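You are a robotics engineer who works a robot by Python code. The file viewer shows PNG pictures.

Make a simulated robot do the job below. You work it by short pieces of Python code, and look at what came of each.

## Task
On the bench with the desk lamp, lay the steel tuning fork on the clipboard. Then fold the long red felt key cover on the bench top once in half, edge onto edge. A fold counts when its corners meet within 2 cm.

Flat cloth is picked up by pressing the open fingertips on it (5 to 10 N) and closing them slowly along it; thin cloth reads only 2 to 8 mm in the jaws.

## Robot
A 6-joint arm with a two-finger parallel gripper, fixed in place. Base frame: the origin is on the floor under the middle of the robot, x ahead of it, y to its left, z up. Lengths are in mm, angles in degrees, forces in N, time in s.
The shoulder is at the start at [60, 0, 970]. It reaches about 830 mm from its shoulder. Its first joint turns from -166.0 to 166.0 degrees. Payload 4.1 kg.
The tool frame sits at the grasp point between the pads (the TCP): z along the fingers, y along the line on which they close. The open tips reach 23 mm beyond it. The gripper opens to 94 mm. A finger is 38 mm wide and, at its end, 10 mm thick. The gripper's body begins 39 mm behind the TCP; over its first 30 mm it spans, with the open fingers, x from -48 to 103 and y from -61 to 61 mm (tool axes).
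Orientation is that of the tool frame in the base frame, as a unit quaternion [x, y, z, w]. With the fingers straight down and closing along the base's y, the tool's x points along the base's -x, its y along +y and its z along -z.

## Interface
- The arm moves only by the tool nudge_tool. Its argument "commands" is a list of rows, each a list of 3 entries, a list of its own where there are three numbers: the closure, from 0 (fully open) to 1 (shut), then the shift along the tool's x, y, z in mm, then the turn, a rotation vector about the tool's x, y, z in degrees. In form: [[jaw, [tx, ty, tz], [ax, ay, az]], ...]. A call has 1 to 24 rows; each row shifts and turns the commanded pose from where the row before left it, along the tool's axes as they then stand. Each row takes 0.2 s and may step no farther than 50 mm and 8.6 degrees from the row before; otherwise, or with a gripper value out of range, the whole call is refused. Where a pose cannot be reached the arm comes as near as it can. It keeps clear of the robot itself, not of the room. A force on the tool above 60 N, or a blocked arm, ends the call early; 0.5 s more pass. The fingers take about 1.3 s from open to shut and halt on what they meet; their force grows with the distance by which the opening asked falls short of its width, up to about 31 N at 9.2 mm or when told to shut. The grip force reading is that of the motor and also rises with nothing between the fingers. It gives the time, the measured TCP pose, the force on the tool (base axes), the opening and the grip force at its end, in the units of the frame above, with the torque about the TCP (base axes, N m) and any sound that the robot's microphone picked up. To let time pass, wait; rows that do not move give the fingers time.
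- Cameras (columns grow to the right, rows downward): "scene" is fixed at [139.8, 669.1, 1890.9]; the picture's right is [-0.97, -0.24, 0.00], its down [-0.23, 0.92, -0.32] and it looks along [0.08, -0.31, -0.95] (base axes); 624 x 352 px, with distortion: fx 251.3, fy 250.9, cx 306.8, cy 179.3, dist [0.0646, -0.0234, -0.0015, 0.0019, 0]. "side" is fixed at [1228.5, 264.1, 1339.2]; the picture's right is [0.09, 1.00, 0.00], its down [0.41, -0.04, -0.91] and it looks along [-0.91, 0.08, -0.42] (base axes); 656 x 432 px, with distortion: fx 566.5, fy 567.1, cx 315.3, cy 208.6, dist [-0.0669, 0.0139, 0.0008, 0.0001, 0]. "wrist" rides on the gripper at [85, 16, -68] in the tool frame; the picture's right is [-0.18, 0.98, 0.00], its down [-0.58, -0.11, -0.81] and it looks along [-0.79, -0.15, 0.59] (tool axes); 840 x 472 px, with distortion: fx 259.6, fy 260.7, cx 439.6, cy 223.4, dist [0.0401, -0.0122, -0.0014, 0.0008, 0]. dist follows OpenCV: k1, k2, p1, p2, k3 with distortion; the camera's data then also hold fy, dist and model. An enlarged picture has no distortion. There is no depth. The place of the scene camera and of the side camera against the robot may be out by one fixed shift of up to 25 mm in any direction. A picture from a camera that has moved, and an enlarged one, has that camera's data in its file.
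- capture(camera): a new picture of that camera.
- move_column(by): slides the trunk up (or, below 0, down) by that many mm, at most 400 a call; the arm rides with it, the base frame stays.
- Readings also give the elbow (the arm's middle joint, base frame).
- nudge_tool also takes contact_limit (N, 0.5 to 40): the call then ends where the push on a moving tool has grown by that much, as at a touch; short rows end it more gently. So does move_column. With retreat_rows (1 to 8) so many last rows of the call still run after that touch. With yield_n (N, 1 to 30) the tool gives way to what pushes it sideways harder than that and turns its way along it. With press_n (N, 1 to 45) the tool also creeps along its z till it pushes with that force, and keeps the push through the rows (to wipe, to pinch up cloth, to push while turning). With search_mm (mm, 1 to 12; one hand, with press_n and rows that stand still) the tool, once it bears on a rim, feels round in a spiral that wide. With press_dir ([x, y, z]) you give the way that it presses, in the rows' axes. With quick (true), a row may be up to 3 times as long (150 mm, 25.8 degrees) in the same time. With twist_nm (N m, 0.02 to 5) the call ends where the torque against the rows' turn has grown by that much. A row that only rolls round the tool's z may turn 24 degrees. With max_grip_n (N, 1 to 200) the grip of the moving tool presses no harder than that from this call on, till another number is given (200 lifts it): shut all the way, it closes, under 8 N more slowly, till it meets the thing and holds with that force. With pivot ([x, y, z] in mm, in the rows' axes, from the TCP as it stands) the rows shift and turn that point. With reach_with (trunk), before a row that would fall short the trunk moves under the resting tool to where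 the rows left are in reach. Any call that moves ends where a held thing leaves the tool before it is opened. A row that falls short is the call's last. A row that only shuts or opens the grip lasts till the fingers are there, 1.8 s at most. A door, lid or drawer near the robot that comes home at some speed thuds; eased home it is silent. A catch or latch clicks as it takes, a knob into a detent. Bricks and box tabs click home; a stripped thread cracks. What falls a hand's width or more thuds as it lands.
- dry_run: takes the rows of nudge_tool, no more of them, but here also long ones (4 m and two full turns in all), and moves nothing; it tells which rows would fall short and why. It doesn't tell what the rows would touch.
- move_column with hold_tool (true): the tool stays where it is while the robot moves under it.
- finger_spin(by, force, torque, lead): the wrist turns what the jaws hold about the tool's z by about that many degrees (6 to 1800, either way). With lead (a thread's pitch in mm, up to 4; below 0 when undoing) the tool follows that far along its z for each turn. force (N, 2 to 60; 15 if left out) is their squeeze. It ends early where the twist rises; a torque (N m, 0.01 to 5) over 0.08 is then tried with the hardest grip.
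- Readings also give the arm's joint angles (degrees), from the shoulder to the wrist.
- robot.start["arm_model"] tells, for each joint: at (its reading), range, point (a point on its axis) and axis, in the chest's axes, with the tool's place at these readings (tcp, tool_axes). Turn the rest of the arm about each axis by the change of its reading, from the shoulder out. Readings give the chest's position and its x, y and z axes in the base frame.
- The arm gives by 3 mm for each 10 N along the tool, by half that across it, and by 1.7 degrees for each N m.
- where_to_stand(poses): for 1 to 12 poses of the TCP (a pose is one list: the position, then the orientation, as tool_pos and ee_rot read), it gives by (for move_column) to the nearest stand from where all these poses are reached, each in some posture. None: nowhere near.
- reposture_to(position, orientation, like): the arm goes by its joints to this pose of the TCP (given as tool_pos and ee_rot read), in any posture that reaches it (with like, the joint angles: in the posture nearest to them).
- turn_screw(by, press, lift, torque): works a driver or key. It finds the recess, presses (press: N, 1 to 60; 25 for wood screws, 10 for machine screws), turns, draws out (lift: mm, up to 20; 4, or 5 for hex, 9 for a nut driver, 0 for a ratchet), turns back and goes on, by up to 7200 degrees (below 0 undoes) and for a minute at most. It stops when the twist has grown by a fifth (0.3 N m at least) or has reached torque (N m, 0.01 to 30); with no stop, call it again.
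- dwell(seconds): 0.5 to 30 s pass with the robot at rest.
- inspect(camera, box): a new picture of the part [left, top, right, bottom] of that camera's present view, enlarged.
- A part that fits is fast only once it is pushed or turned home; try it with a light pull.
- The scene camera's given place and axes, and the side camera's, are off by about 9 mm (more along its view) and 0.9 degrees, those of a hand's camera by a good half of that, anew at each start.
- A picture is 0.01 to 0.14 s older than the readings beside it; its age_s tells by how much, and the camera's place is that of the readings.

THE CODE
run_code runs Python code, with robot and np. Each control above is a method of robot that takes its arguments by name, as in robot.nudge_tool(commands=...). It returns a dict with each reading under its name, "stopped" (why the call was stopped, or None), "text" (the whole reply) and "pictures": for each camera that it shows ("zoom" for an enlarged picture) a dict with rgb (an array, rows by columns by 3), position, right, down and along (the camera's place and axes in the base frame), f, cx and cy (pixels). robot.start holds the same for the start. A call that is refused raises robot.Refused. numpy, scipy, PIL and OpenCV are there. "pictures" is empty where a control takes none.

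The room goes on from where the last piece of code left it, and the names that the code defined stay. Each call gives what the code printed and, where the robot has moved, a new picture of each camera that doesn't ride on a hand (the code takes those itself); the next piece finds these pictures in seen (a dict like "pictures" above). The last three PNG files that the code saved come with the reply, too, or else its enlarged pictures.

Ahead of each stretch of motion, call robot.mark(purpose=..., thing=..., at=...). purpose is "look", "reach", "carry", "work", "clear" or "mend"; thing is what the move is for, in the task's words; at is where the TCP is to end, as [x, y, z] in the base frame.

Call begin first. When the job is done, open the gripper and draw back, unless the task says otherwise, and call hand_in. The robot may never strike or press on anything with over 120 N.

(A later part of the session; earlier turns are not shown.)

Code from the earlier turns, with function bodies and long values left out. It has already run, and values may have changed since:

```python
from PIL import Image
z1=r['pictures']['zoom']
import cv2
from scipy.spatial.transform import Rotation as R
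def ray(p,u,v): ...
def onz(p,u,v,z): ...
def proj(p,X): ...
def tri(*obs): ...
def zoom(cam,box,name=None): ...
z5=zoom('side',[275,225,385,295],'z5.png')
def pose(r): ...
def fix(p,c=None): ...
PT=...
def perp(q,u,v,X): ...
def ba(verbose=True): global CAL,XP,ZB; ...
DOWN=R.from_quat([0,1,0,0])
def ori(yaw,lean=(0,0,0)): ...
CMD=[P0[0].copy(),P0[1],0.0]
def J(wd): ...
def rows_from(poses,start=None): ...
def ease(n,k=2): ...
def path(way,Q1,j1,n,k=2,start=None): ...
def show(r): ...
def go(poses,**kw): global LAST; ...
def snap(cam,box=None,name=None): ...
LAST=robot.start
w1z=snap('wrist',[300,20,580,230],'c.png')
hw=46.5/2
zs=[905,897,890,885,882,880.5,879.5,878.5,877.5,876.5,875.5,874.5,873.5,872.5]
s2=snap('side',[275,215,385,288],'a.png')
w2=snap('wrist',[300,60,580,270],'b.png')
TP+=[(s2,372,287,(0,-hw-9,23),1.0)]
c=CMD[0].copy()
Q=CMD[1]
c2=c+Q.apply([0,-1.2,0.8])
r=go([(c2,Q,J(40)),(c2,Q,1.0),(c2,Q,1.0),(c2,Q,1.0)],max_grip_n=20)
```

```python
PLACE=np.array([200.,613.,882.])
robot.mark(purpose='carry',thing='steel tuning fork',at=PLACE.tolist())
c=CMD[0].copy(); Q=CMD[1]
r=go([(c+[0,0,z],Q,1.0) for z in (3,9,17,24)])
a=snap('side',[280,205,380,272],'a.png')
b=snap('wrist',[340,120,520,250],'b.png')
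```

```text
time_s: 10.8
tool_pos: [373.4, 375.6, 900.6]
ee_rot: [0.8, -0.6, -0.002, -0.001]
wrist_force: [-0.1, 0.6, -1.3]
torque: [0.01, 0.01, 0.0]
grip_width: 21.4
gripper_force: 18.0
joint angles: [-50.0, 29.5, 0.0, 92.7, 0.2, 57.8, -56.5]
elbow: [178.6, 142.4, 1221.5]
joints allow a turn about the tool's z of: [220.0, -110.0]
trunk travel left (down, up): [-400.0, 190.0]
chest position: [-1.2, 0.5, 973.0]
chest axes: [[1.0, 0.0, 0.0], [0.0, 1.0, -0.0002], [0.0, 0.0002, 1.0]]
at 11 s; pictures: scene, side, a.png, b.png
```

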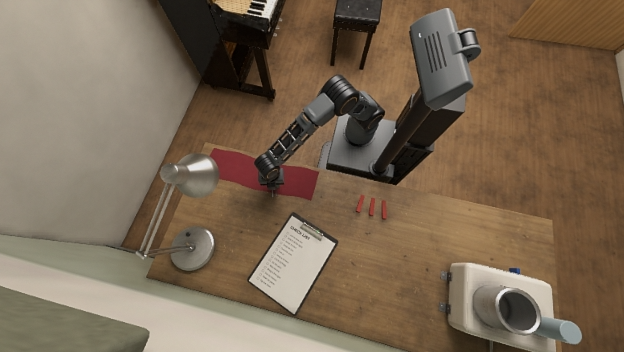

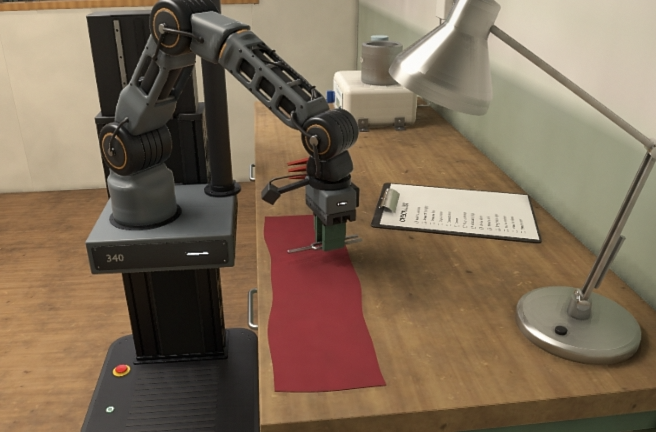

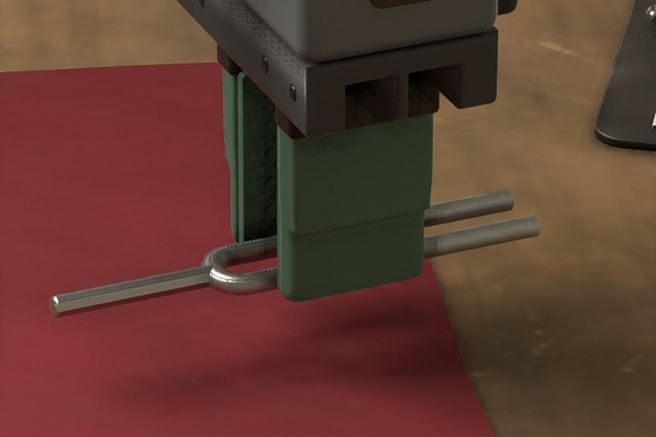

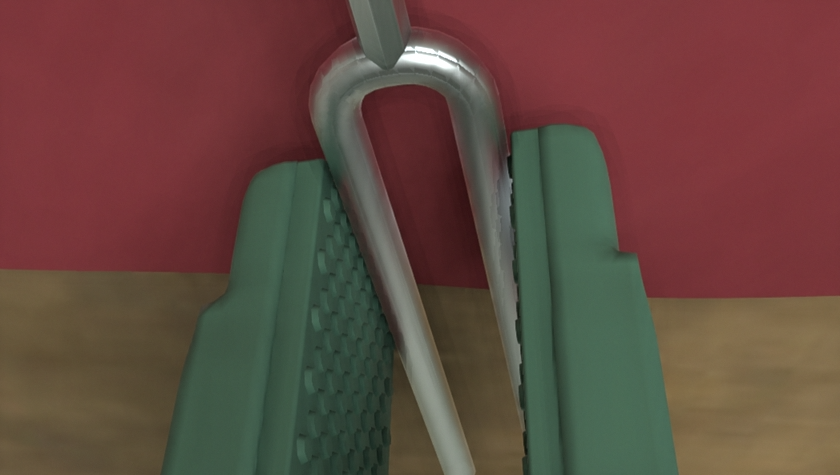

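```python
PLACE=np.array([202.,618.,881.])
robot.mark(purpose='carry',thing='steel tuning fork',at=PLACE.tolist())
ps=path([[350,412,925],[240,570,925],[202,618,894]],ori(135),1.0,15,k=3)
print(robot.dry_run(commands=rows_from(ps))['text'])
r=go(ps)
if not r['stopped'] and r['grip_width']>17:
    c=CMD[0].copy(); Q=CMD[1]
    r=go([(np.array([c[0],c[1],z]),Q,1.0) for z in (890,887,885,883.5,882.5,881.5,880.5,879.5,878.5,877.5,876.5,875.5)],contact_limit=2.5)
a=snap('side',[380,150,520,243],'a.png')
b=snap('wrist',None,'b.png')
```

```text
every row is in reach
time_s: 14.1
tool_pos: [201.9, 618.1, 891.4]
ee_rot: [0.922, -0.386, -0.002, -0.001]
wrist_force: [-0.4, 0.5, -0.8]
torque: [-0.01, -0.02, -0.01]
grip_width: 21.4
gripper_force: 17.9
joint angles: [-77.0, 63.1, 0.0, 35.4, 0.1, 81.4, -57.6]
elbow: [127.8, 288.1, 1080.4]
joints allow a turn about the tool's z of: [230.0, -110.0]
trunk travel left (down, up): [-400.0, 190.0]
chest position: [-1.2, 0.6, 973.0]
chest axes: [[1.0, 0.0, 0.0], [0.0, 1.0, -0.0003], [0.0, 0.0003, 1.0]]
time_s: 15.9
tool_pos: [204.2, 617.9, 882.1]
ee_rot: [0.922, -0.387, -0.002, -0.001]
wrist_force: [0.5, -1.0, -1.0]
torque: [-0.01, 0.03, 0.04]
grip_width: 21.4
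gripper_force: 18.0
joint angles: [-76.9, 63.6, 0.0, 35.7, 0.1, 80.5, -57.7]
elbow: [128.2, 286.6, 1076.8]
joints allow a turn about the tool's z of: [230.0, -110.0]
trunk travel left (down, up): [-400.0, 190.0]
chest position: [-1.2, 0.6, 973.0]
chest axes: [[1.0, 0.0, 0.0], [0.0, 1.0, -0.0003], [0.0, 0.0003, 1.0]]
stopped in row 6: the force on the tool changed by as much as was asked; the commanded pose now lies on the row's line, as far along as the tool got
at 16 s; pictures: scene, side, a.png, b.png
```

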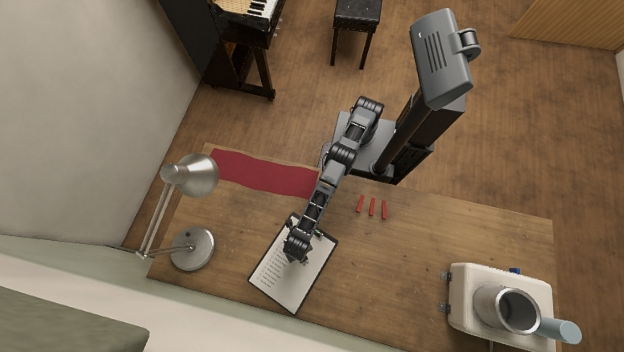

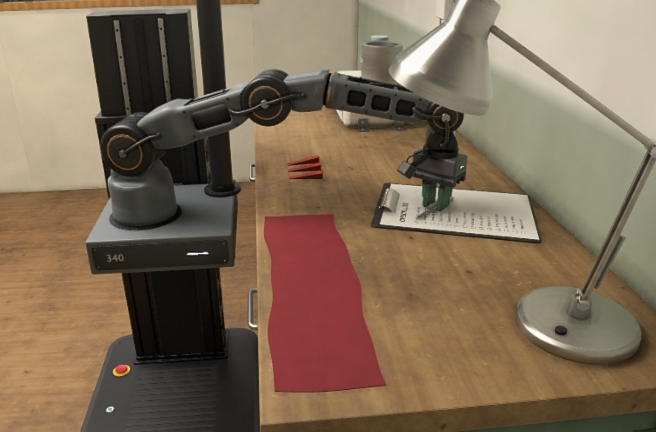

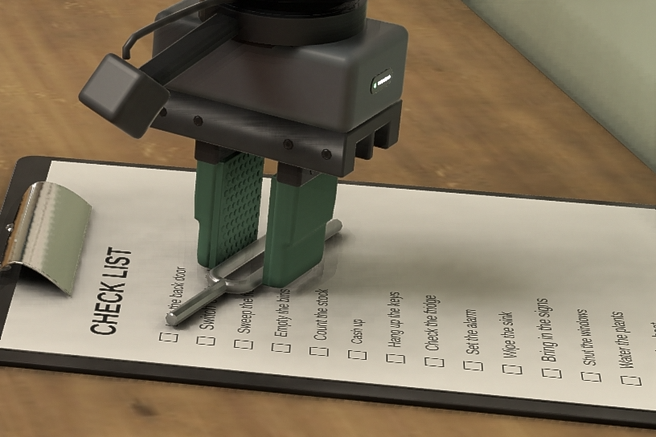

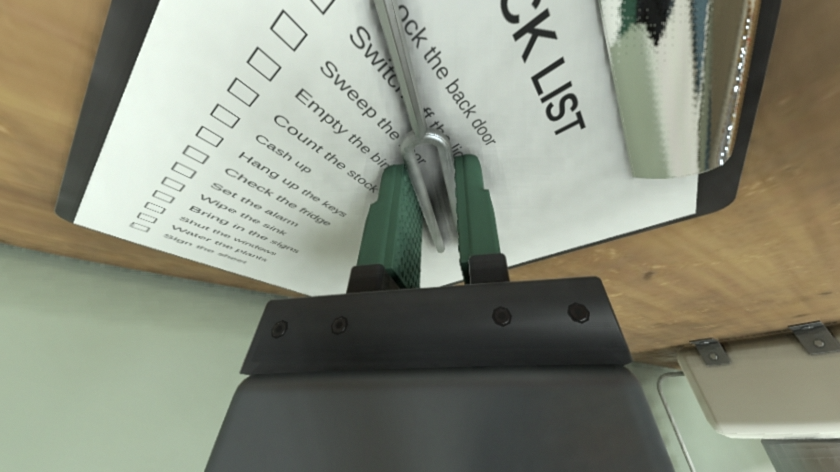

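```python
c=CMD[0].copy(); Q=CMD[1]
robot.mark(purpose='clear',thing='steel tuning fork',at=[204.,612.,922.])
r=go([(c,Q,J(46))])
PIN=np.array([240.,335.6,877.])
robot.mark(purpose='reach',thing='red felt key cover',at=PIN.tolist())
up=[(c+[0,0,5],Q,J(46)),(c+[0,-1,17],Q,J(46))]
ps=up+path([[207,600,928],[218,520,936],[236,380,922],[240,335.6,902]],ori(88.5),J(46),13,k=2,start=up[-1])
print(robot.dry_run(commands=rows_from(ps))['text'])
r=go(ps)
w3=snap('wrist',None,'a.png')
s3=snap('side',[240,160,380,253],'b.png')
c3=snap('scene',[230,195,370,320],'c.png')
```

```text
time_s: 16.9
tool_pos: [203.9, 619.7, 884.0]
ee_rot: [0.922, -0.387, -0.002, -0.001]
wrist_force: [0.2, 0.0, 0.0]
mean force: [-0.12, 0.02, -0.27]
torque: [0.02, 0.01, 0.01]
grip_width: 46.4
gripper_force: 0.0
joint angles: [-76.9, 63.8, 0.0, 35.3, 0.1, 80.7, -57.7]
elbow: [128.2, 286.6, 1076.8]
joints allow a turn about the tool's z of: [230.0, -110.0]
trunk travel left (down, up): [-400.0, 190.0]
chest position: [-1.2, 0.5, 973.0]
chest axes: [[1.0, 0.0, 0.0], [0.0, 1.0, -0.0002], [0.0, 0.0002, 1.0]]
every row is in reach
time_s: 20.3
tool_pos: [241.0, 335.9, 905.1]
ee_rot: [-0.699, 0.715, -0.001, 0.003]
wrist_force: [1.3, -0.6, 0.0]
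torque: [-0.04, 0.0, 0.01]
grip_width: 46.4
gripper_force: 0.1
joint angles: [-61.8, 11.9, 0.0, 118.4, -0.2, 49.5, -26.9]
elbow: [108.9, 84.3, 1267.4]
joints allow a turn about the tool's z of: [200.0, -140.0]
trunk travel left (down, up): [-400.0, 190.0]
chest position: [-1.2, 0.6, 973.0]
chest axes: [[1.0, 0.0, 0.0], [0.0, 1.0, -0.0003], [0.0, 0.0003, 1.0]]
at 20 s; pictures: scene, side, a.png, b.png, c.png
```

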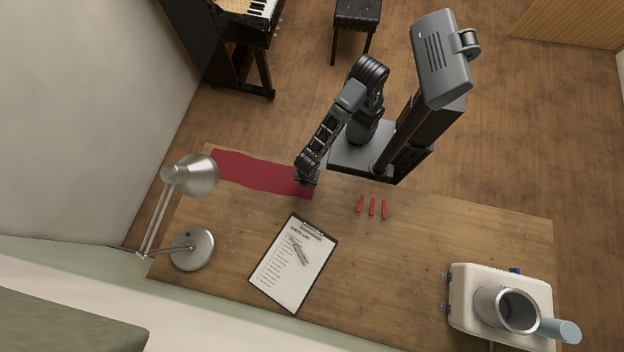

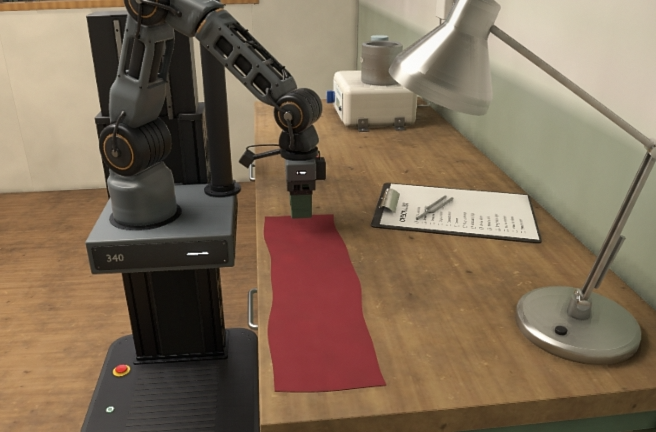

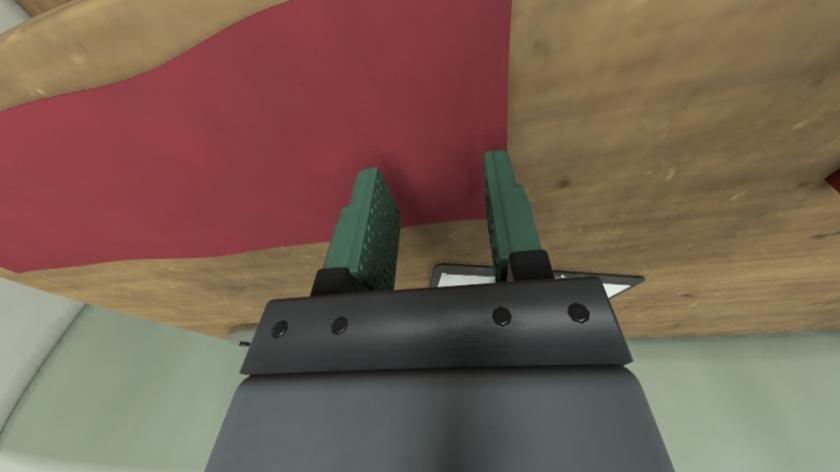

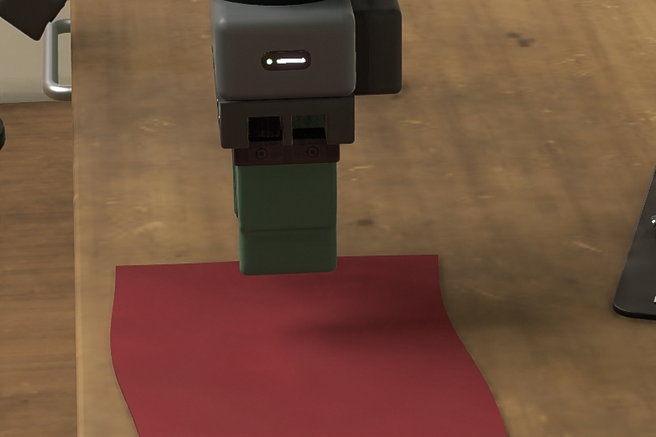

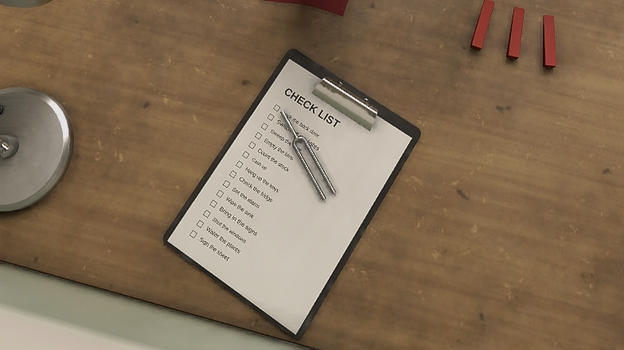

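```python
ZC=854.3
for u,v in [(511.5,2),(509.5,60),(508,110),(507,148),(20,272),(120,260),(330,241),(450,221),(290,1),(150,71),(0,111)]: print((u,v),onz(fix(w3),u,v,ZC))
for u,v in [(116,265.5),(438,255),(200,263),(380,256.5)]: print(onz(fix(s3),u,v,ZC))
print(proj(fix(s3),pose(LAST)[0]+pose(LAST)[1].apply([[19,-33,23],[-19,-33,23]])))
```

```text
(511.5, 2) [201.8 276.4 854.3]
(509.5, 60) [202.2 294.6 854.3]
(508, 110) [202.4 316.1 854.3]
(507, 148) [202.7 337.9 854.3]
(20, 272) [673.  393.5 854.3]
(120, 260) [544.3 393.9 854.3]
(330, 241) [345.5 403.2 854.3]
(450, 221) [243.8 396.2 854.3]
(290, 1) [276.6 260.9 854.3]
(150, 71) [347.7 269.9 854.3]
(0, 111) [437.5 268.3 854.3]
[200.9 266.5 854.3]
[206.8 405.2 854.3]
[202.7 302.5 854.3]
[205.3 380.1 854.3]
[[241.2 274.5]
 [335.5 270.4]]
at 20 s; pictures: none, as the robot has not moved
```

```python
Q=CMD[1]; c=np.array([239.,334.5,878.5])
robot.mark(purpose='reach',thing='red felt key cover',at=[239.,334.5,877.])
r=go([(c+[0.6,0.7,16],Q,J(46)),(c+[0.3,0.3,7],Q,J(46)),(c+[0,0,2],Q,J(46)),(c,Q,J(46))],max_grip_n=200)
c=CMD[0].copy()
r=go([(c,Q,J(46))]*4,press_n=7)
w4=snap('wrist',[300,60,620,300],'a.png')
```

```text
time_s: 21.3
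tool_pos: [240.4, 334.5, 878.8]
ee_rot: [-0.7, 0.714, -0.001, 0.002]
wrist_force: [0.0, -0.6, 0.2]
torque: [-0.01, -0.04, 0.01]
grip_width: 46.4
gripper_force: 0.1
joint angles: [-61.8, 14.5, 0.0, 119.8, -0.3, 45.5, -26.8]
elbow: [113.6, 99.9, 1261.8]
joints allow a turn about the tool's z of: [200.0, -140.0]
trunk travel left (down, up): [-400.0, 190.0]
chest position: [-1.2, 0.4, 973.0]
chest axes: [[1.0, 0.0, 0.0], [0.0, 1.0, -0.0001], [0.0, 0.0001, 1.0]]
time_s: 22.3
tool_pos: [239.1, 336.1, 878.2]
ee_rot: [-0.7, 0.715, 0.001, 0.002]
wrist_force: [-1.0, 0.0, 8.0]
mean force: [-0.42, 0.0, 4.71]
torque: [-0.03, 0.14, -0.03]
grip_width: 46.3
gripper_force: 0.4
joint angles: [-61.7, 14.8, 0.0, 119.9, 0.0, 45.1, -27.1]
elbow: [114.0, 102.2, 1264.6]
joints allow a turn about the tool's z of: [200.0, -140.0]
trunk travel left (down, up): [-400.0, 190.0]
chest position: [-1.4, 0.2, 973.1]
chest axes: [[1.0, 0.0, 0.0003], [0.0, 1.0, 0.0001], [-0.0003, -0.0001, 1.0]]
at 22 s; pictures: scene, side, a.png
```

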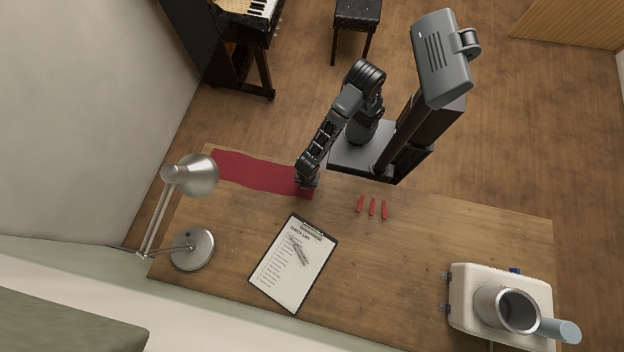

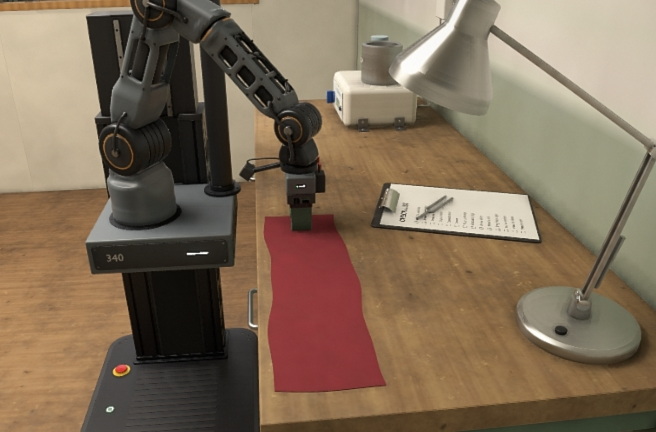

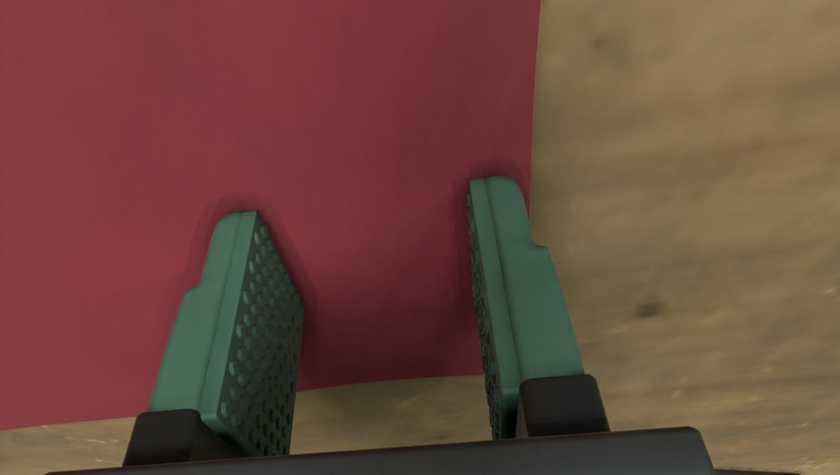

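```python
robot.mark(purpose='work',thing='red felt key cover',at=[239.,336.,878.])
rows=[[J(wd),[0,0,0],[0,0,0]] for wd in (41,36,31,26,21,16,11,6,0,0,0)]
r=robot.nudge_tool(commands=rows,press_n=7); LAST=r; print(r['text']); CMD[0],CMD[1]=pose(r); CMD[2]=1.0
w5=snap('wrist',None,'a.png')
w5z=snap('wrist',[300,60,620,300],'b.png')
s5=snap('side',[240,160,380,253],'c.png')
```

```text
time_s: 31.5
tool_pos: [238.7, 336.0, 878.3]
ee_rot: [-0.7, 0.714, 0.0, 0.003]
wrist_force: [-1.3, 2.1, 7.3]
mean force: [-1.2, 0.46, 7.04]
torque: [-0.04, 0.03, -0.01]
grip_width: 0.0
gripper_force: 13.4
joint angles: [-61.8, 14.7, 0.0, 120.0, -0.1, 45.0, -27.0]
elbow: [114.0, 102.2, 1264.6]
joints allow a turn about the tool's z of: [200.0, -140.0]
trunk travel left (down, up): [-400.0, 190.0]
chest position: [-1.5, 0.3, 973.0]
chest axes: [[1.0, 0.0, 0.0003], [0.0, 1.0, 0.0], [-0.0003, 0.0, 1.0]]
at 32 s; pictures: scene, side, a.png, b.png, c.png
```

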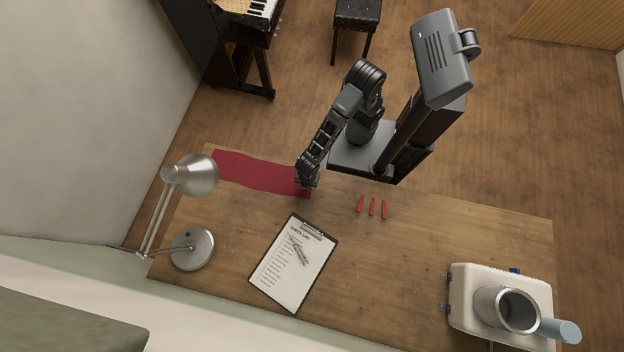

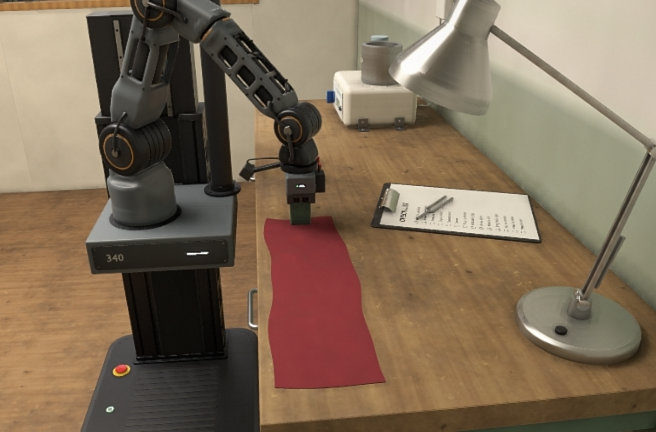

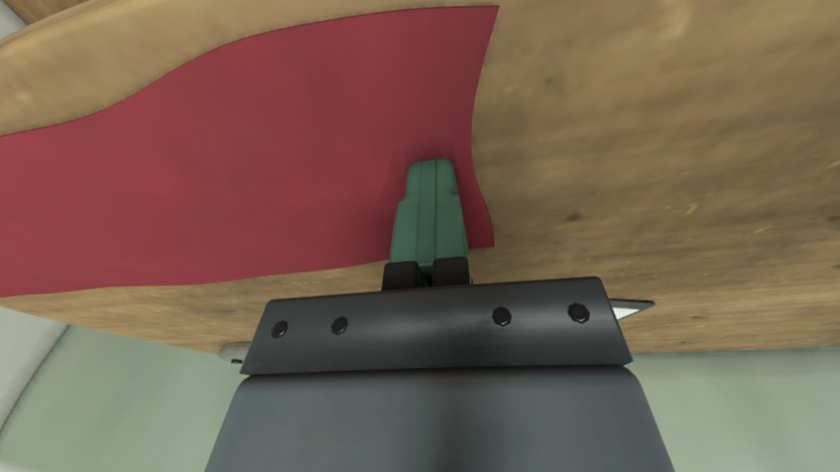

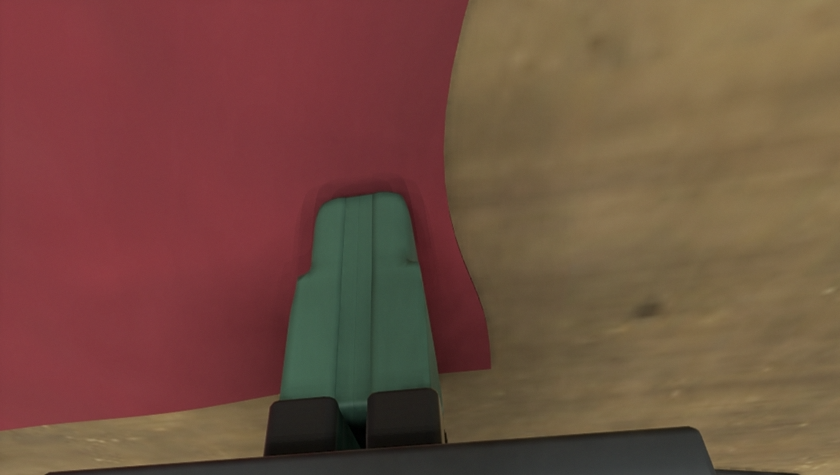

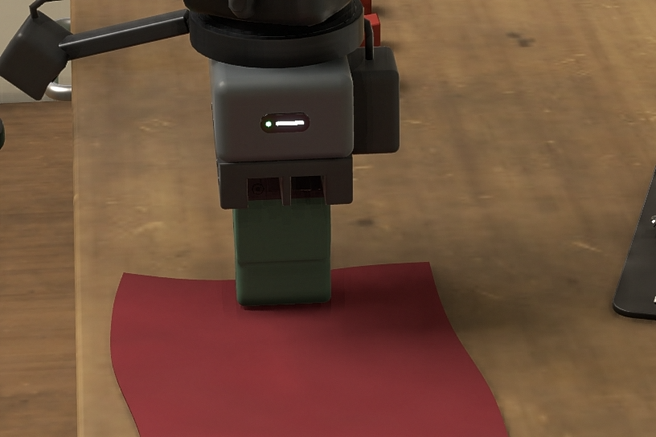

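```python
for u,v in [(499,6),(485,55),(474,105),(471,145),(477,185),(490,215),(494,246)]: print((u,v),onz(fix(w5),u,v,ZC))
a=snap('wrist',[370,120,510,260],'a.png')
b=snap('side',[262,200,342,253],'b.png')
c5=snap('side',[260,330,400,420],'c.png')
```

```text
(499, 6) [209.2 268.7 854.3]
(485, 55) [213.5 279.8 854.3]
(474, 105) [218.3 294.9 854.3]
(471, 145) [221.1 311.8 854.3]
(477, 185) [220.5 335.7 854.3]
(490, 215) [215.4 361.  854.3]
(494, 246) [214.3 395.4 854.3]
at 32 s; pictures: a.png, b.png, c.png
```

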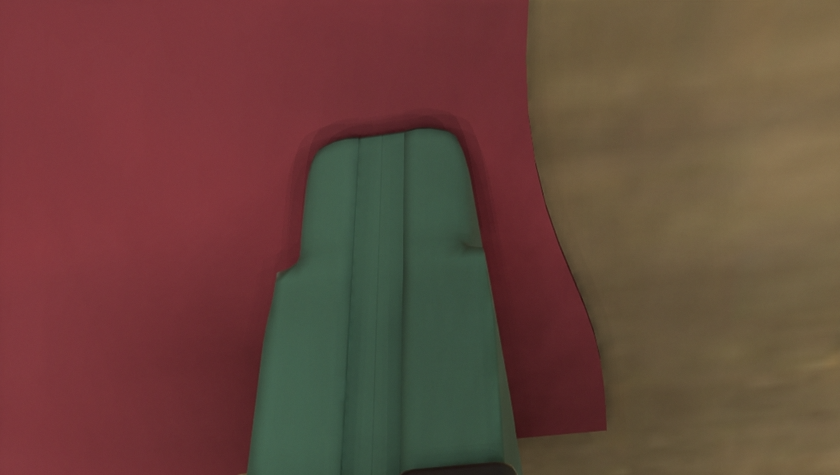

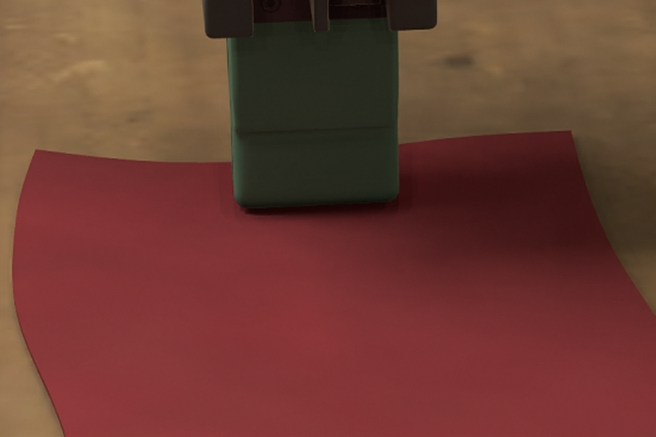

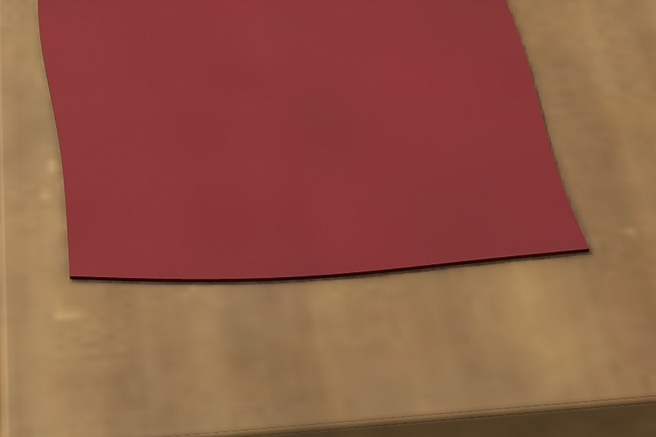

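```python
robot.mark(purpose='work',thing='red felt key cover',at=[246.,336.,906.])
c=CMD[0].copy(); Q=CMD[1]
r=go([(c+d,Q,1.0) for d in np.array([[0,0,4],[1,0,11],[3,0,20],[6,0,30]])])
w6=snap('wrist',None,'a.png')
s6=snap('side',[240,160,380,253],'b.png')
```

```text
time_s: 32.4
tool_pos: [239.7, 335.8, 882.7]
ee_rot: [-0.699, 0.715, -0.001, 0.002]
wrist_force: [0.3, 0.1, -0.5]
torque: [0.0, -0.02, -0.01]
grip_width: 0.0
gripper_force: 13.4
joint angles: [-61.9, 14.2, 0.0, 119.7, -0.2, 46.0, -26.9]
elbow: [114.2, 99.1, 1263.6]
joints allow a turn about the tool's z of: [200.0, -140.0]
trunk travel left (down, up): [-400.0, 190.0]
chest position: [-1.2, 0.4, 973.0]
chest axes: [[1.0, -0.0001, 0.0], [0.0001, 1.0, -0.0001], [0.0, 0.0001, 1.0]]
stopped in row 3: the held thing left the tool; the commanded pose is now the measured one
at 32 s; pictures: scene, side, a.png, b.png
```

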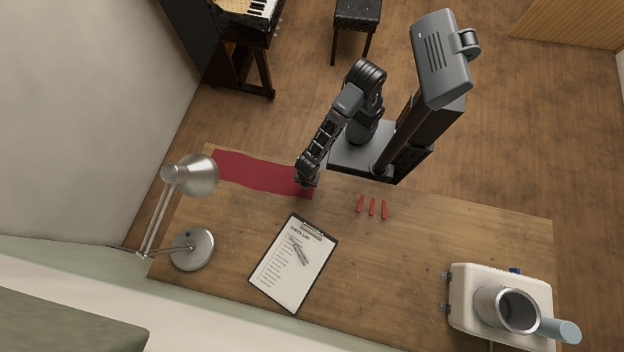

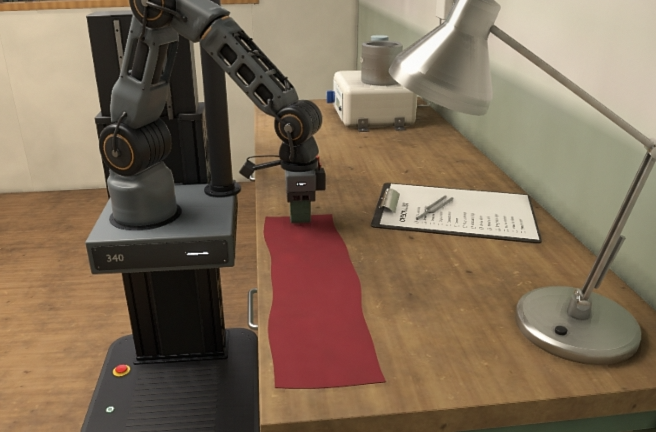

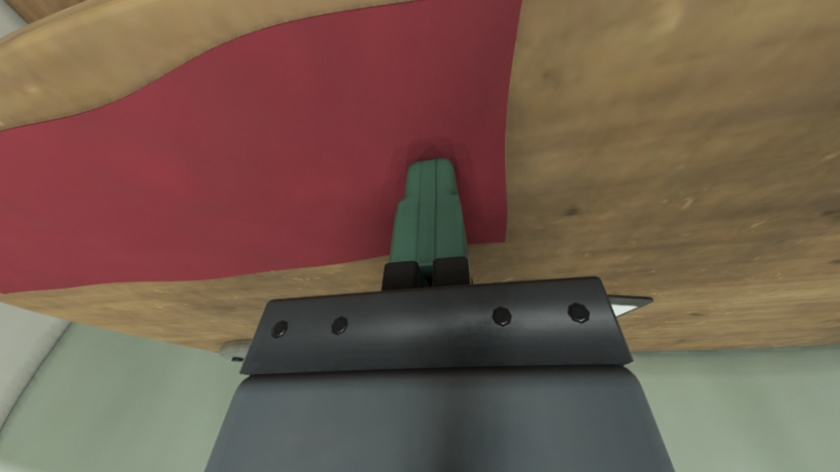

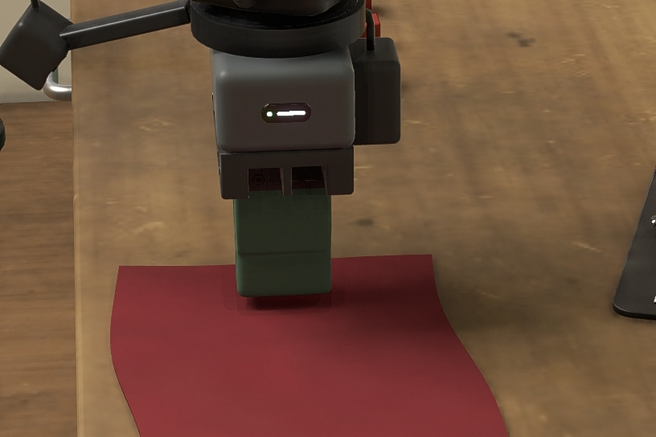

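```python
import matplotlib; matplotlib.use('Agg'); import matplotlib.pyplot as plt
from scipy import ndimage as ndi
def redness(p):
    a=p['rgb'].astype(float); return (a[...,0]-a[...,1])/(a[...,0]+a[...,1]+1)-0.6*(a[...,1]-a[...,2])/(a[...,1]+a[...,2]+1)
def outline(p,th=0.22,z=None):
    m=ndi.gaussian_filter(redness(p),0.8)
    cs=plt.figure().gca().contour(m,[th]).allsegs[0]; plt.close('all')
    q=fix(p); out=[]
    for c in cs:
        if len(c)<80: continue
        if 'dist' in q: out.append(np.array([onz(q,u,v,ZC if z is None else z) for u,v in c])); continue
        d=np.outer((c[:,0]-q['cx'])/q['f'],q['right'])+np.outer((c[:,1]-q['cy'])/q['f'],q['down'])+q['along']
        out.append(q['position']+d*(((ZC if z is None else z)-q['position'][2])/d[:,2])[:,None])
    return out
sN=snap('side',[230,170,430,410])
wa=snap('wrist',[0,0,300,170]); wb=snap('wrist',[260,0,560,170]); wc=snap('wrist',[260,130,560,300]); wd_=snap('wrist',[0,150,300,320])
data=[(z1,'k'),(s3,'k'),(w5,'b'),(s5,'c'),(sN,'r'),(wa,'m'),(wb,'m'),(wc,'m'),(wd_,'m')]
ol=[(outline(p),col) for p,col in data]
fig,ax=plt.subplots(figsize=(16,6))
for o,col in ol:
    for c in o: ax.plot(c[:,0],c[:,1],col,lw=0.7)
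ax.set_aspect('equal'); ax.set_xlim(180,720); ax.set_ylim(245,425); ax.grid(); fig.savefig('a.png',bbox_inches='tight')
ax.set_xlim(190,400); fig.set_size_inches(12,10); fig.savefig('b.png',bbox_inches='tight')
```

```text
Traceback (most recent call last):
  File "code21", line 1, in <module>
    import matplotlib; matplotlib.use('Agg'); import matplotlib.pyplot as plt
    ^^^^^^^^^^^^^^^^^
ModuleNotFoundError: No module named 'matplotlib'
at 32 s; pictures: none, as the robot has not moved
```

```python
from scipy import ndimage as ndi
def redness(p):
    a=p['rgb'].astype(float); return (a[...,0]-a[...,1])/(a[...,0]+a[...,1]+1)-0.6*(a[...,1]-a[...,2])/(a[...,1]+a[...,2]+1)
def back(p,c,z):
    q=fix(p); c=np.array(c,float)
    if 'dist' in q:
        K=np.array([[q['f'],0,q['cx']],[0,q['fy'],q['cy']],[0,0,1]])
        xy=cv2.undistortPoints(c[:,None,:],K,np.array(q['dist'],float))[:,0]
    else: xy=(c-[q['cx'],q['cy']])/q['f']
    d=np.outer(xy[:,0],q['right'])+np.outer(xy[:,1],q['down'])+q['along']
    return q['position']+d*((z-q['position'][2])/d[:,2])[:,None]
def outline(p,th=0.2,z=None):
    m=cv2.resize(ndi.gaussian_filter(redness(p),0.8).astype(np.float32),None,fx=4,fy=4,interpolation=cv2.INTER_CUBIC)
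    cs,_=cv2.findContours((m>th).astype(np.uint8),cv2.RETR_EXTERNAL,cv2.CHAIN_APPROX_NONE)
    c=max(cs,key=cv2.contourArea)[:,0].astype(float)
    ok=(c[:,0]>4)&(c[:,1]>4)&(c[:,0]<m.shape[1]-5)&(c[:,1]<m.shape[0]-5)
    return back(p,(c[ok]+0.5)/4-0.5,ZC if z is None else z)
def plot(ol,x0,x1,y0,y1,s,name):
    im=np.full((int((y1-y0)*s),int((x1-x0)*s),3),255,np.uint8)
    for x in range(int(np.ceil(x0/20)*20),x1,20):
        cv2.line(im,(int((x-x0)*s),0),(int((x-x0)*s),im.shape[0]),(220,220,220)); cv2.putText(im,str(x),(int((x-x0)*s),12),0,0.4,(0,0,0))
    for y in range(int(np.ceil(y0/20)*20),y1,20):
        cv2.line(im,(0,int((y1-y)*s)),(im.shape[1],int((y1-y)*s)),(220,220,220)); cv2.putText(im,str(y),(0,int((y1-y)*s)),0,0.4,(0,0,0))
    for o,col in ol:
        for X in o: cv2.circle(im,(int((X[0]-x0)*s),int((y1-X[1])*s)),0,col,-1)
    Image.fromarray(im).save(name)
sN=snap('side',[230,170,430,410])
wa=snap('wrist',[0,0,300,170]); wb=snap('wrist',[260,0,560,170]); wc=snap('wrist',[260,130,560,300]); wd_=snap('wrist',[0,150,300,320])
K_,B_,R_,M_=(0,0,0),(0,0,255),(255,0,0),(200,0,200)
data=[(z1,K_),(s3,K_),(w5,B_),(s5,(0,180,200)),(sN,R_),(wa,M_),(wb,M_),(wc,M_),(wd_,M_)]
ol=[(outline(p),col) for p,col in data]
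plot(ol,180,720,245,425,2.8,'a.png'); plot(ol,185,400,250,420,5.5,'b.png')
```

```text
at 32 s; pictures: a.png, b.png
```

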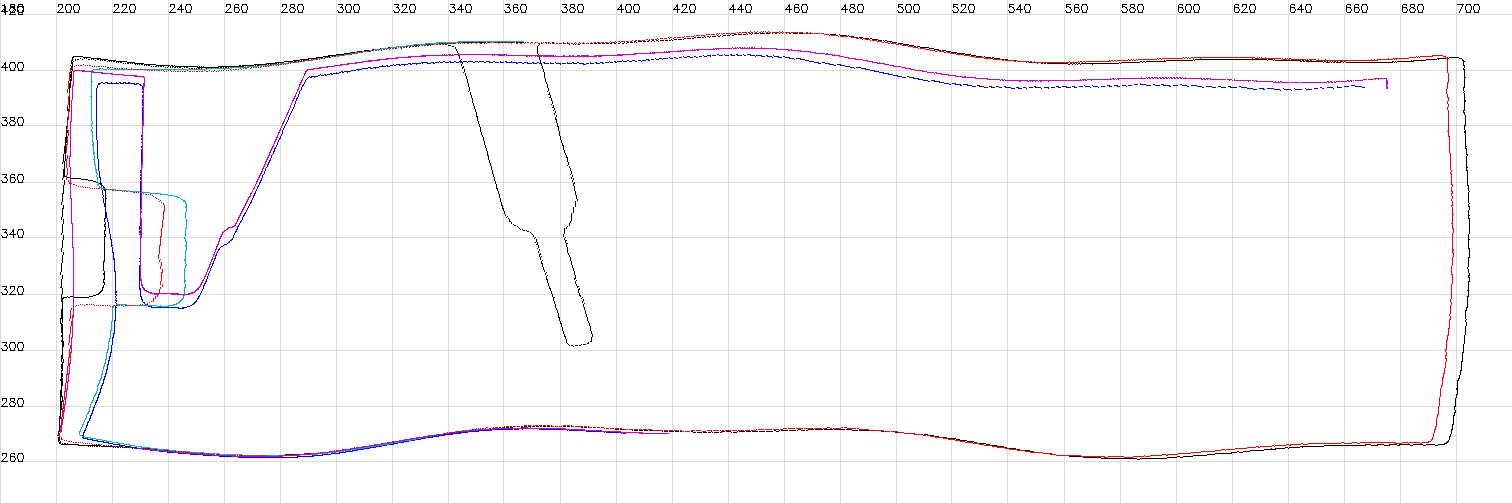

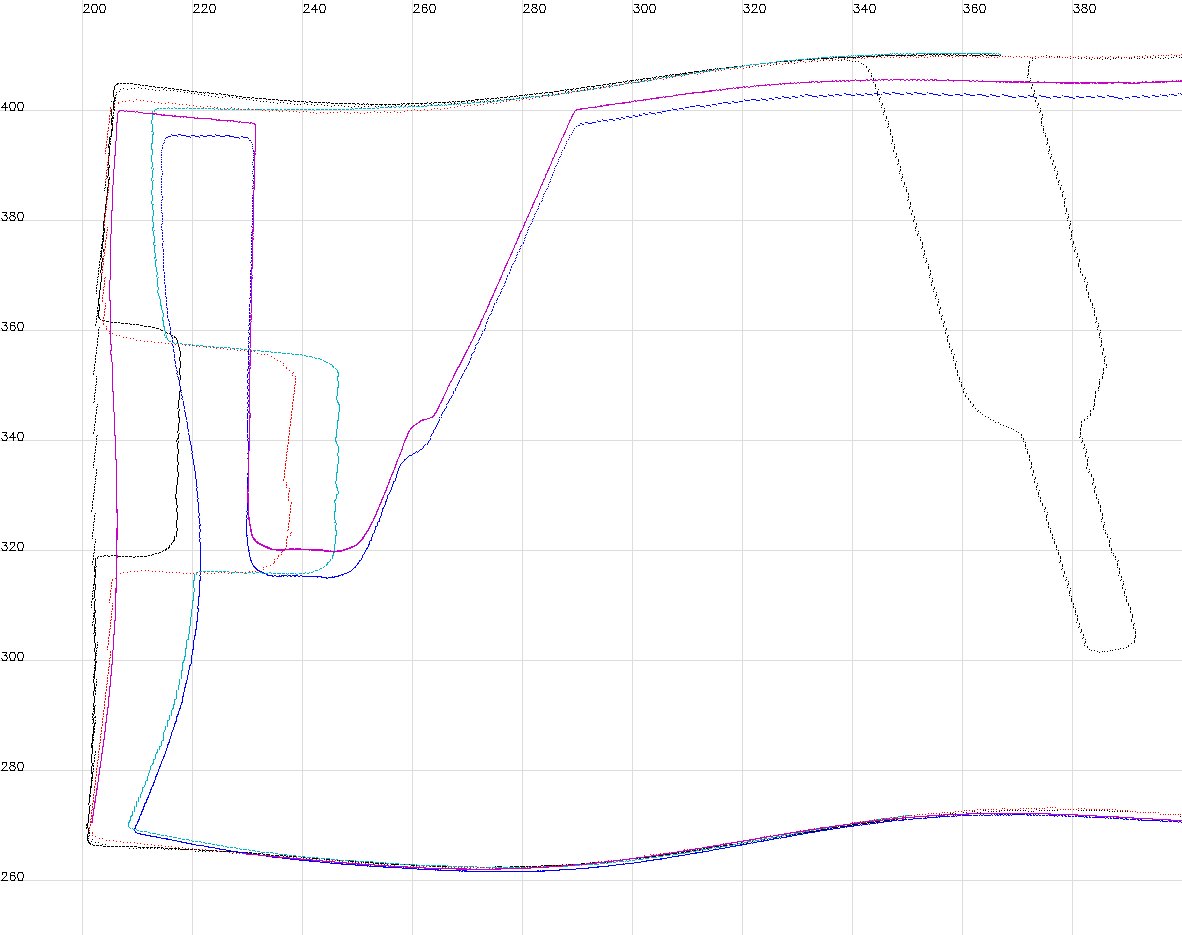

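```python
def edge_cols(p,th=None):
    m=ndi.gaussian_filter(redness(p),1.0); pts=[]
    for u in range(3,m.shape[1]-3):
        col=m[:,u]; idx=np.where((col[:-1]<0.2)&(col[1:]>=0.2))[0]
        if len(idx)==0: continue
        i=idx[0]
        if i<4 or i>len(col)-5: continue
        pts.append((u,i+(0.2-col[i])/(col[i+1]-col[i])))
    return back(p,pts,ZC)
E=[]
for box in ([0,70,140,149],[100,30,240,109],[200,0,340,79],[300,0,440,79]):
    p=snap('wrist',box); 
    try: E.append(edge_cols(p))
    except Exception as e: print(e)
im=np.full((700,1400,3),255,np.uint8)
for x in range(200,460,10):
    cv2.line(im,(int((x-195)*5),0),(int((x-195)*5),700),(220,220,220)); cv2.putText(im,str(x),(int((x-195)*5),12),0,0.4,(0,0,0))
for e,col in zip(E,(K_,B_,R_,M_)):
    o=np.argsort(e[:,0]); e=e[o]
    xs=np.arange(e[0,0],e[-1,0],0.1); ys=np.interp(xs,e[:,0],e[:,1])
    sl=ndi.gaussian_filter1d(ys,10,order=1)/0.1
    for x,s in zip(xs[30:-30],sl[30:-30]): cv2.circle(im,(int((x-195)*5),int(400-s*1800)),0,col,-1)
Image.fromarray(im).save('a.png')
```

```text
at 32 s; pictures: a.png
```

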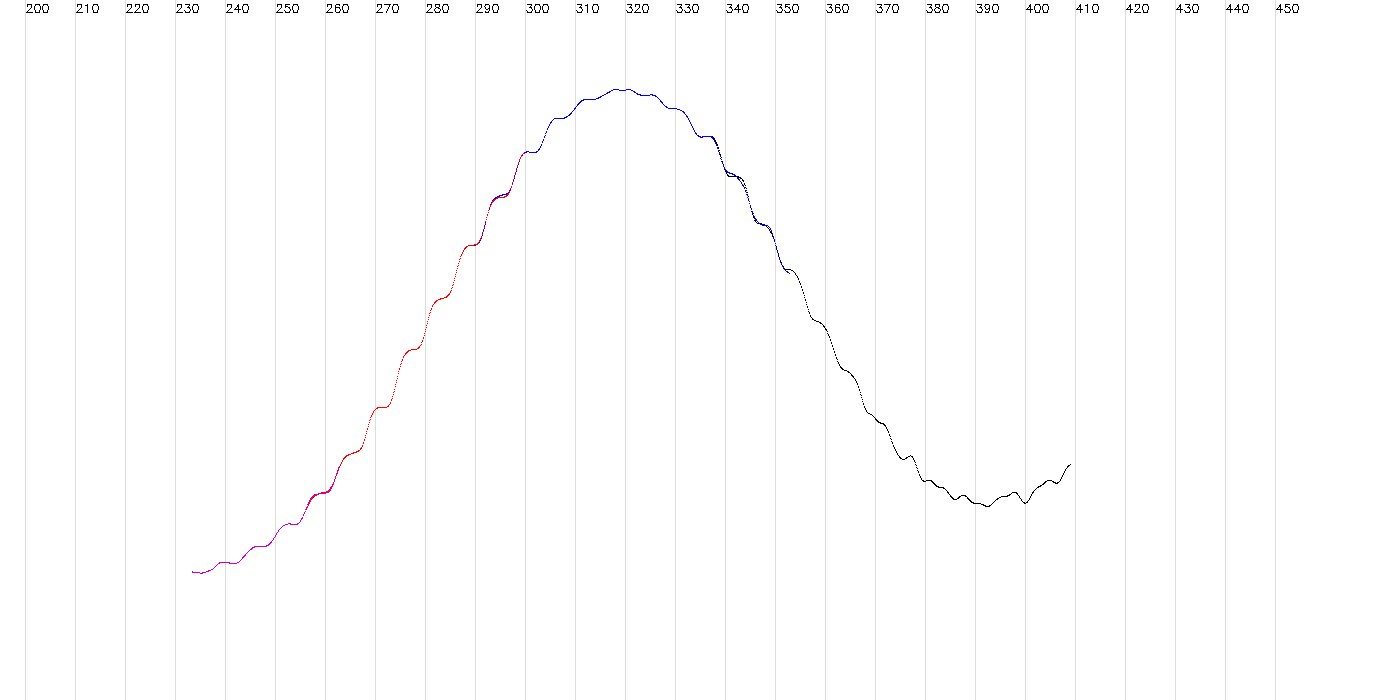

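```python
robot.mark(purpose='mend',thing='red felt key cover',at=[230.5,335.,878.])
Q=ori(88.8,(0,-0.8,0))
print('A,B tip offsets',Q.apply([[0,28.5,23],[0,-28.5,23]]))
c=np.array([230.5,335.,879.5])
r=go([(np.array([237,335.5,883.]),Q,J(57)),(np.array([233,335.2,883.]),Q,J(57)),(np.array([231,335,882.5]),Q,J(57)),(np.array([230.5,335,882.]),Q,J(57)),(np.array([230.5,335,881.]),Q,J(57)),(c,Q,J(57))])
def tips(r):
    p,Qm=pose(r); h=r['grip_width']/2; print('tips A,B',p+Qm.apply([[0,h,23],[0,-h,23]]),'rot',np.round(np.degrees((Qm*DOWN.inv()*R.from_euler('z',-88.8,degrees=True)).as_rotvec()),2).tolist())
tips(r)
w7=snap('wrist',[300,60,620,300],'a.png')
```

```text
A,B tip offsets [[-28.2   0.6 -23.4]
 [ 28.8  -0.6 -22.6]]
time_s: 33.8
tool_pos: [229.3, 334.7, 878.4]
ee_rot: [-0.7, 0.714, -0.002, 0.005]
wrist_force: [0.5, -0.4, -0.4]
torque: [0.03, -0.02, 0.02]
grip_width: 57.1
gripper_force: 0.1
joint angles: [-63.2, 13.6, 0.0, 121.1, -0.7, 44.8, -25.1]
elbow: [109.4, 98.2, 1264.7]
joints allow a turn about the tool's z of: [190.0, -140.0]
trunk travel left (down, up): [-400.0, 190.0]
chest position: [-1.2, 0.5, 973.0]
chest axes: [[1.0, 0.0, 0.0], [0.0, 1.0, -0.0002], [0.0, 0.0002, 1.0]]
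tips A,B [[201.  335.4 855.1]
 [258.1 334.2 855.7]] rot [0.24, -0.57, 0.07]
at 34 s; pictures: scene, side, a.png
```

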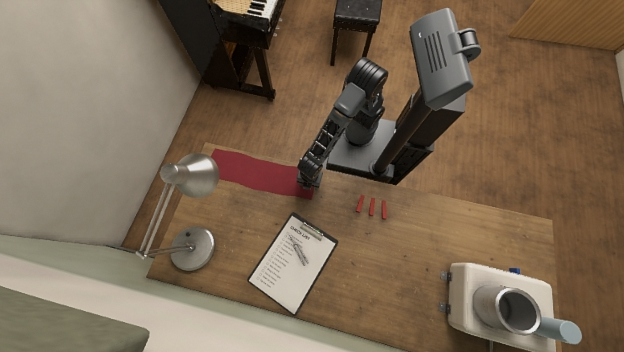

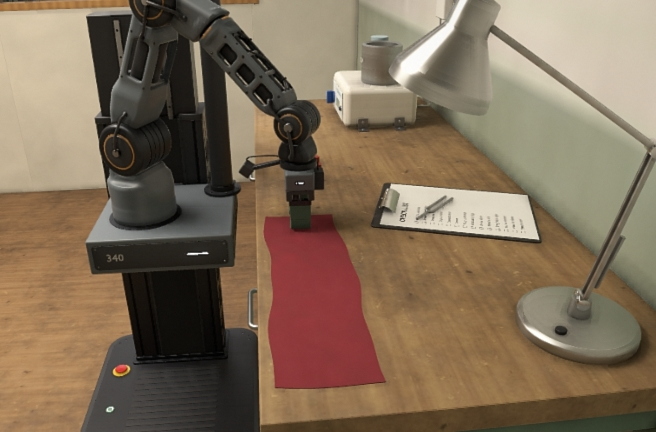

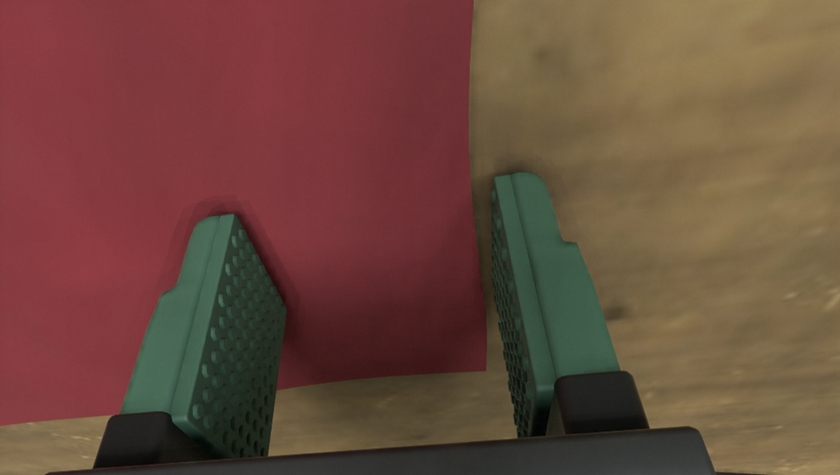

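```python
robot.mark(purpose='work',thing='red felt key cover',at=[229.3,334.7,877.5])
def still(ws,**kw):
    global LAST
    r=robot.nudge_tool(commands=[[J(wd),[0,0,0],[0,0,0]] for wd in ws],**kw); LAST=r; print(r['text']); CMD[0],CMD[1]=pose(r); CMD[2]=J(ws[-1]); return r
r=still([57]*4,press_n=7); tips(r)
r=still([50,43,36],press_n=7); tips(r)
w8=snap('wrist',[300,60,620,300],'a.png')
s8=snap('side',[240,160,380,253],'b.png')
w8f=snap('wrist',None,'c.png')
```

```text
time_s: 34.8
tool_pos: [230.7, 334.3, 877.2]
ee_rot: [-0.7, 0.714, -0.006, 0.006]
wrist_force: [-1.3, -0.5, 8.0]
mean force: [-0.02, -0.24, 5.43]
torque: [-0.08, -0.19, -0.02]
grip_width: 56.8
gripper_force: 0.0
joint angles: [-63.4, 14.0, 0.0, 121.2, -1.2, 44.3, -24.5]
elbow: [107.5, 98.5, 1265.7]
joints allow a turn about the tool's z of: [190.0, -140.0]
trunk travel left (down, up): [-400.0, 190.0]
chest position: [-1.5, 0.1, 973.1]
chest axes: [[1.0, 0.0, 0.0003], [0.0, 1.0, 0.0002], [-0.0003, -0.0002, 1.0]]
tips A,B [[202.7 334.9 853.7]
 [259.5 333.7 854.7]] rot [-0.01, -0.97, 0.07]
time_s: 36.4
tool_pos: [231.4, 334.1, 876.8]
ee_rot: [-0.7, 0.714, -0.007, 0.005]
wrist_force: [2.3, -1.1, 8.2]
mean force: [2.04, -0.06, 6.59]
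torque: [-0.01, -0.2, -0.02]
grip_width: 35.8
gripper_force: 1.7
joint angles: [-63.4, 14.1, 0.0, 121.0, -1.3, 44.5, -24.6]
elbow: [109.8, 98.8, 1262.4]
joints allow a turn about the tool's z of: [190.0, -140.0]
trunk travel left (down, up): [-400.0, 190.0]
chest position: [-1.2, 0.1, 973.1]
chest axes: [[1.0, -0.0001, 0.0001], [0.0001, 1.0, 0.0002], [-0.0001, -0.0002, 1.0]]
tips A,B [[213.9 334.4 853.5]
 [249.7 333.7 854.1]] rot [-0.17, -0.97, 0.07]
at 36 s; pictures: scene, side, a.png, b.png, c.png
```

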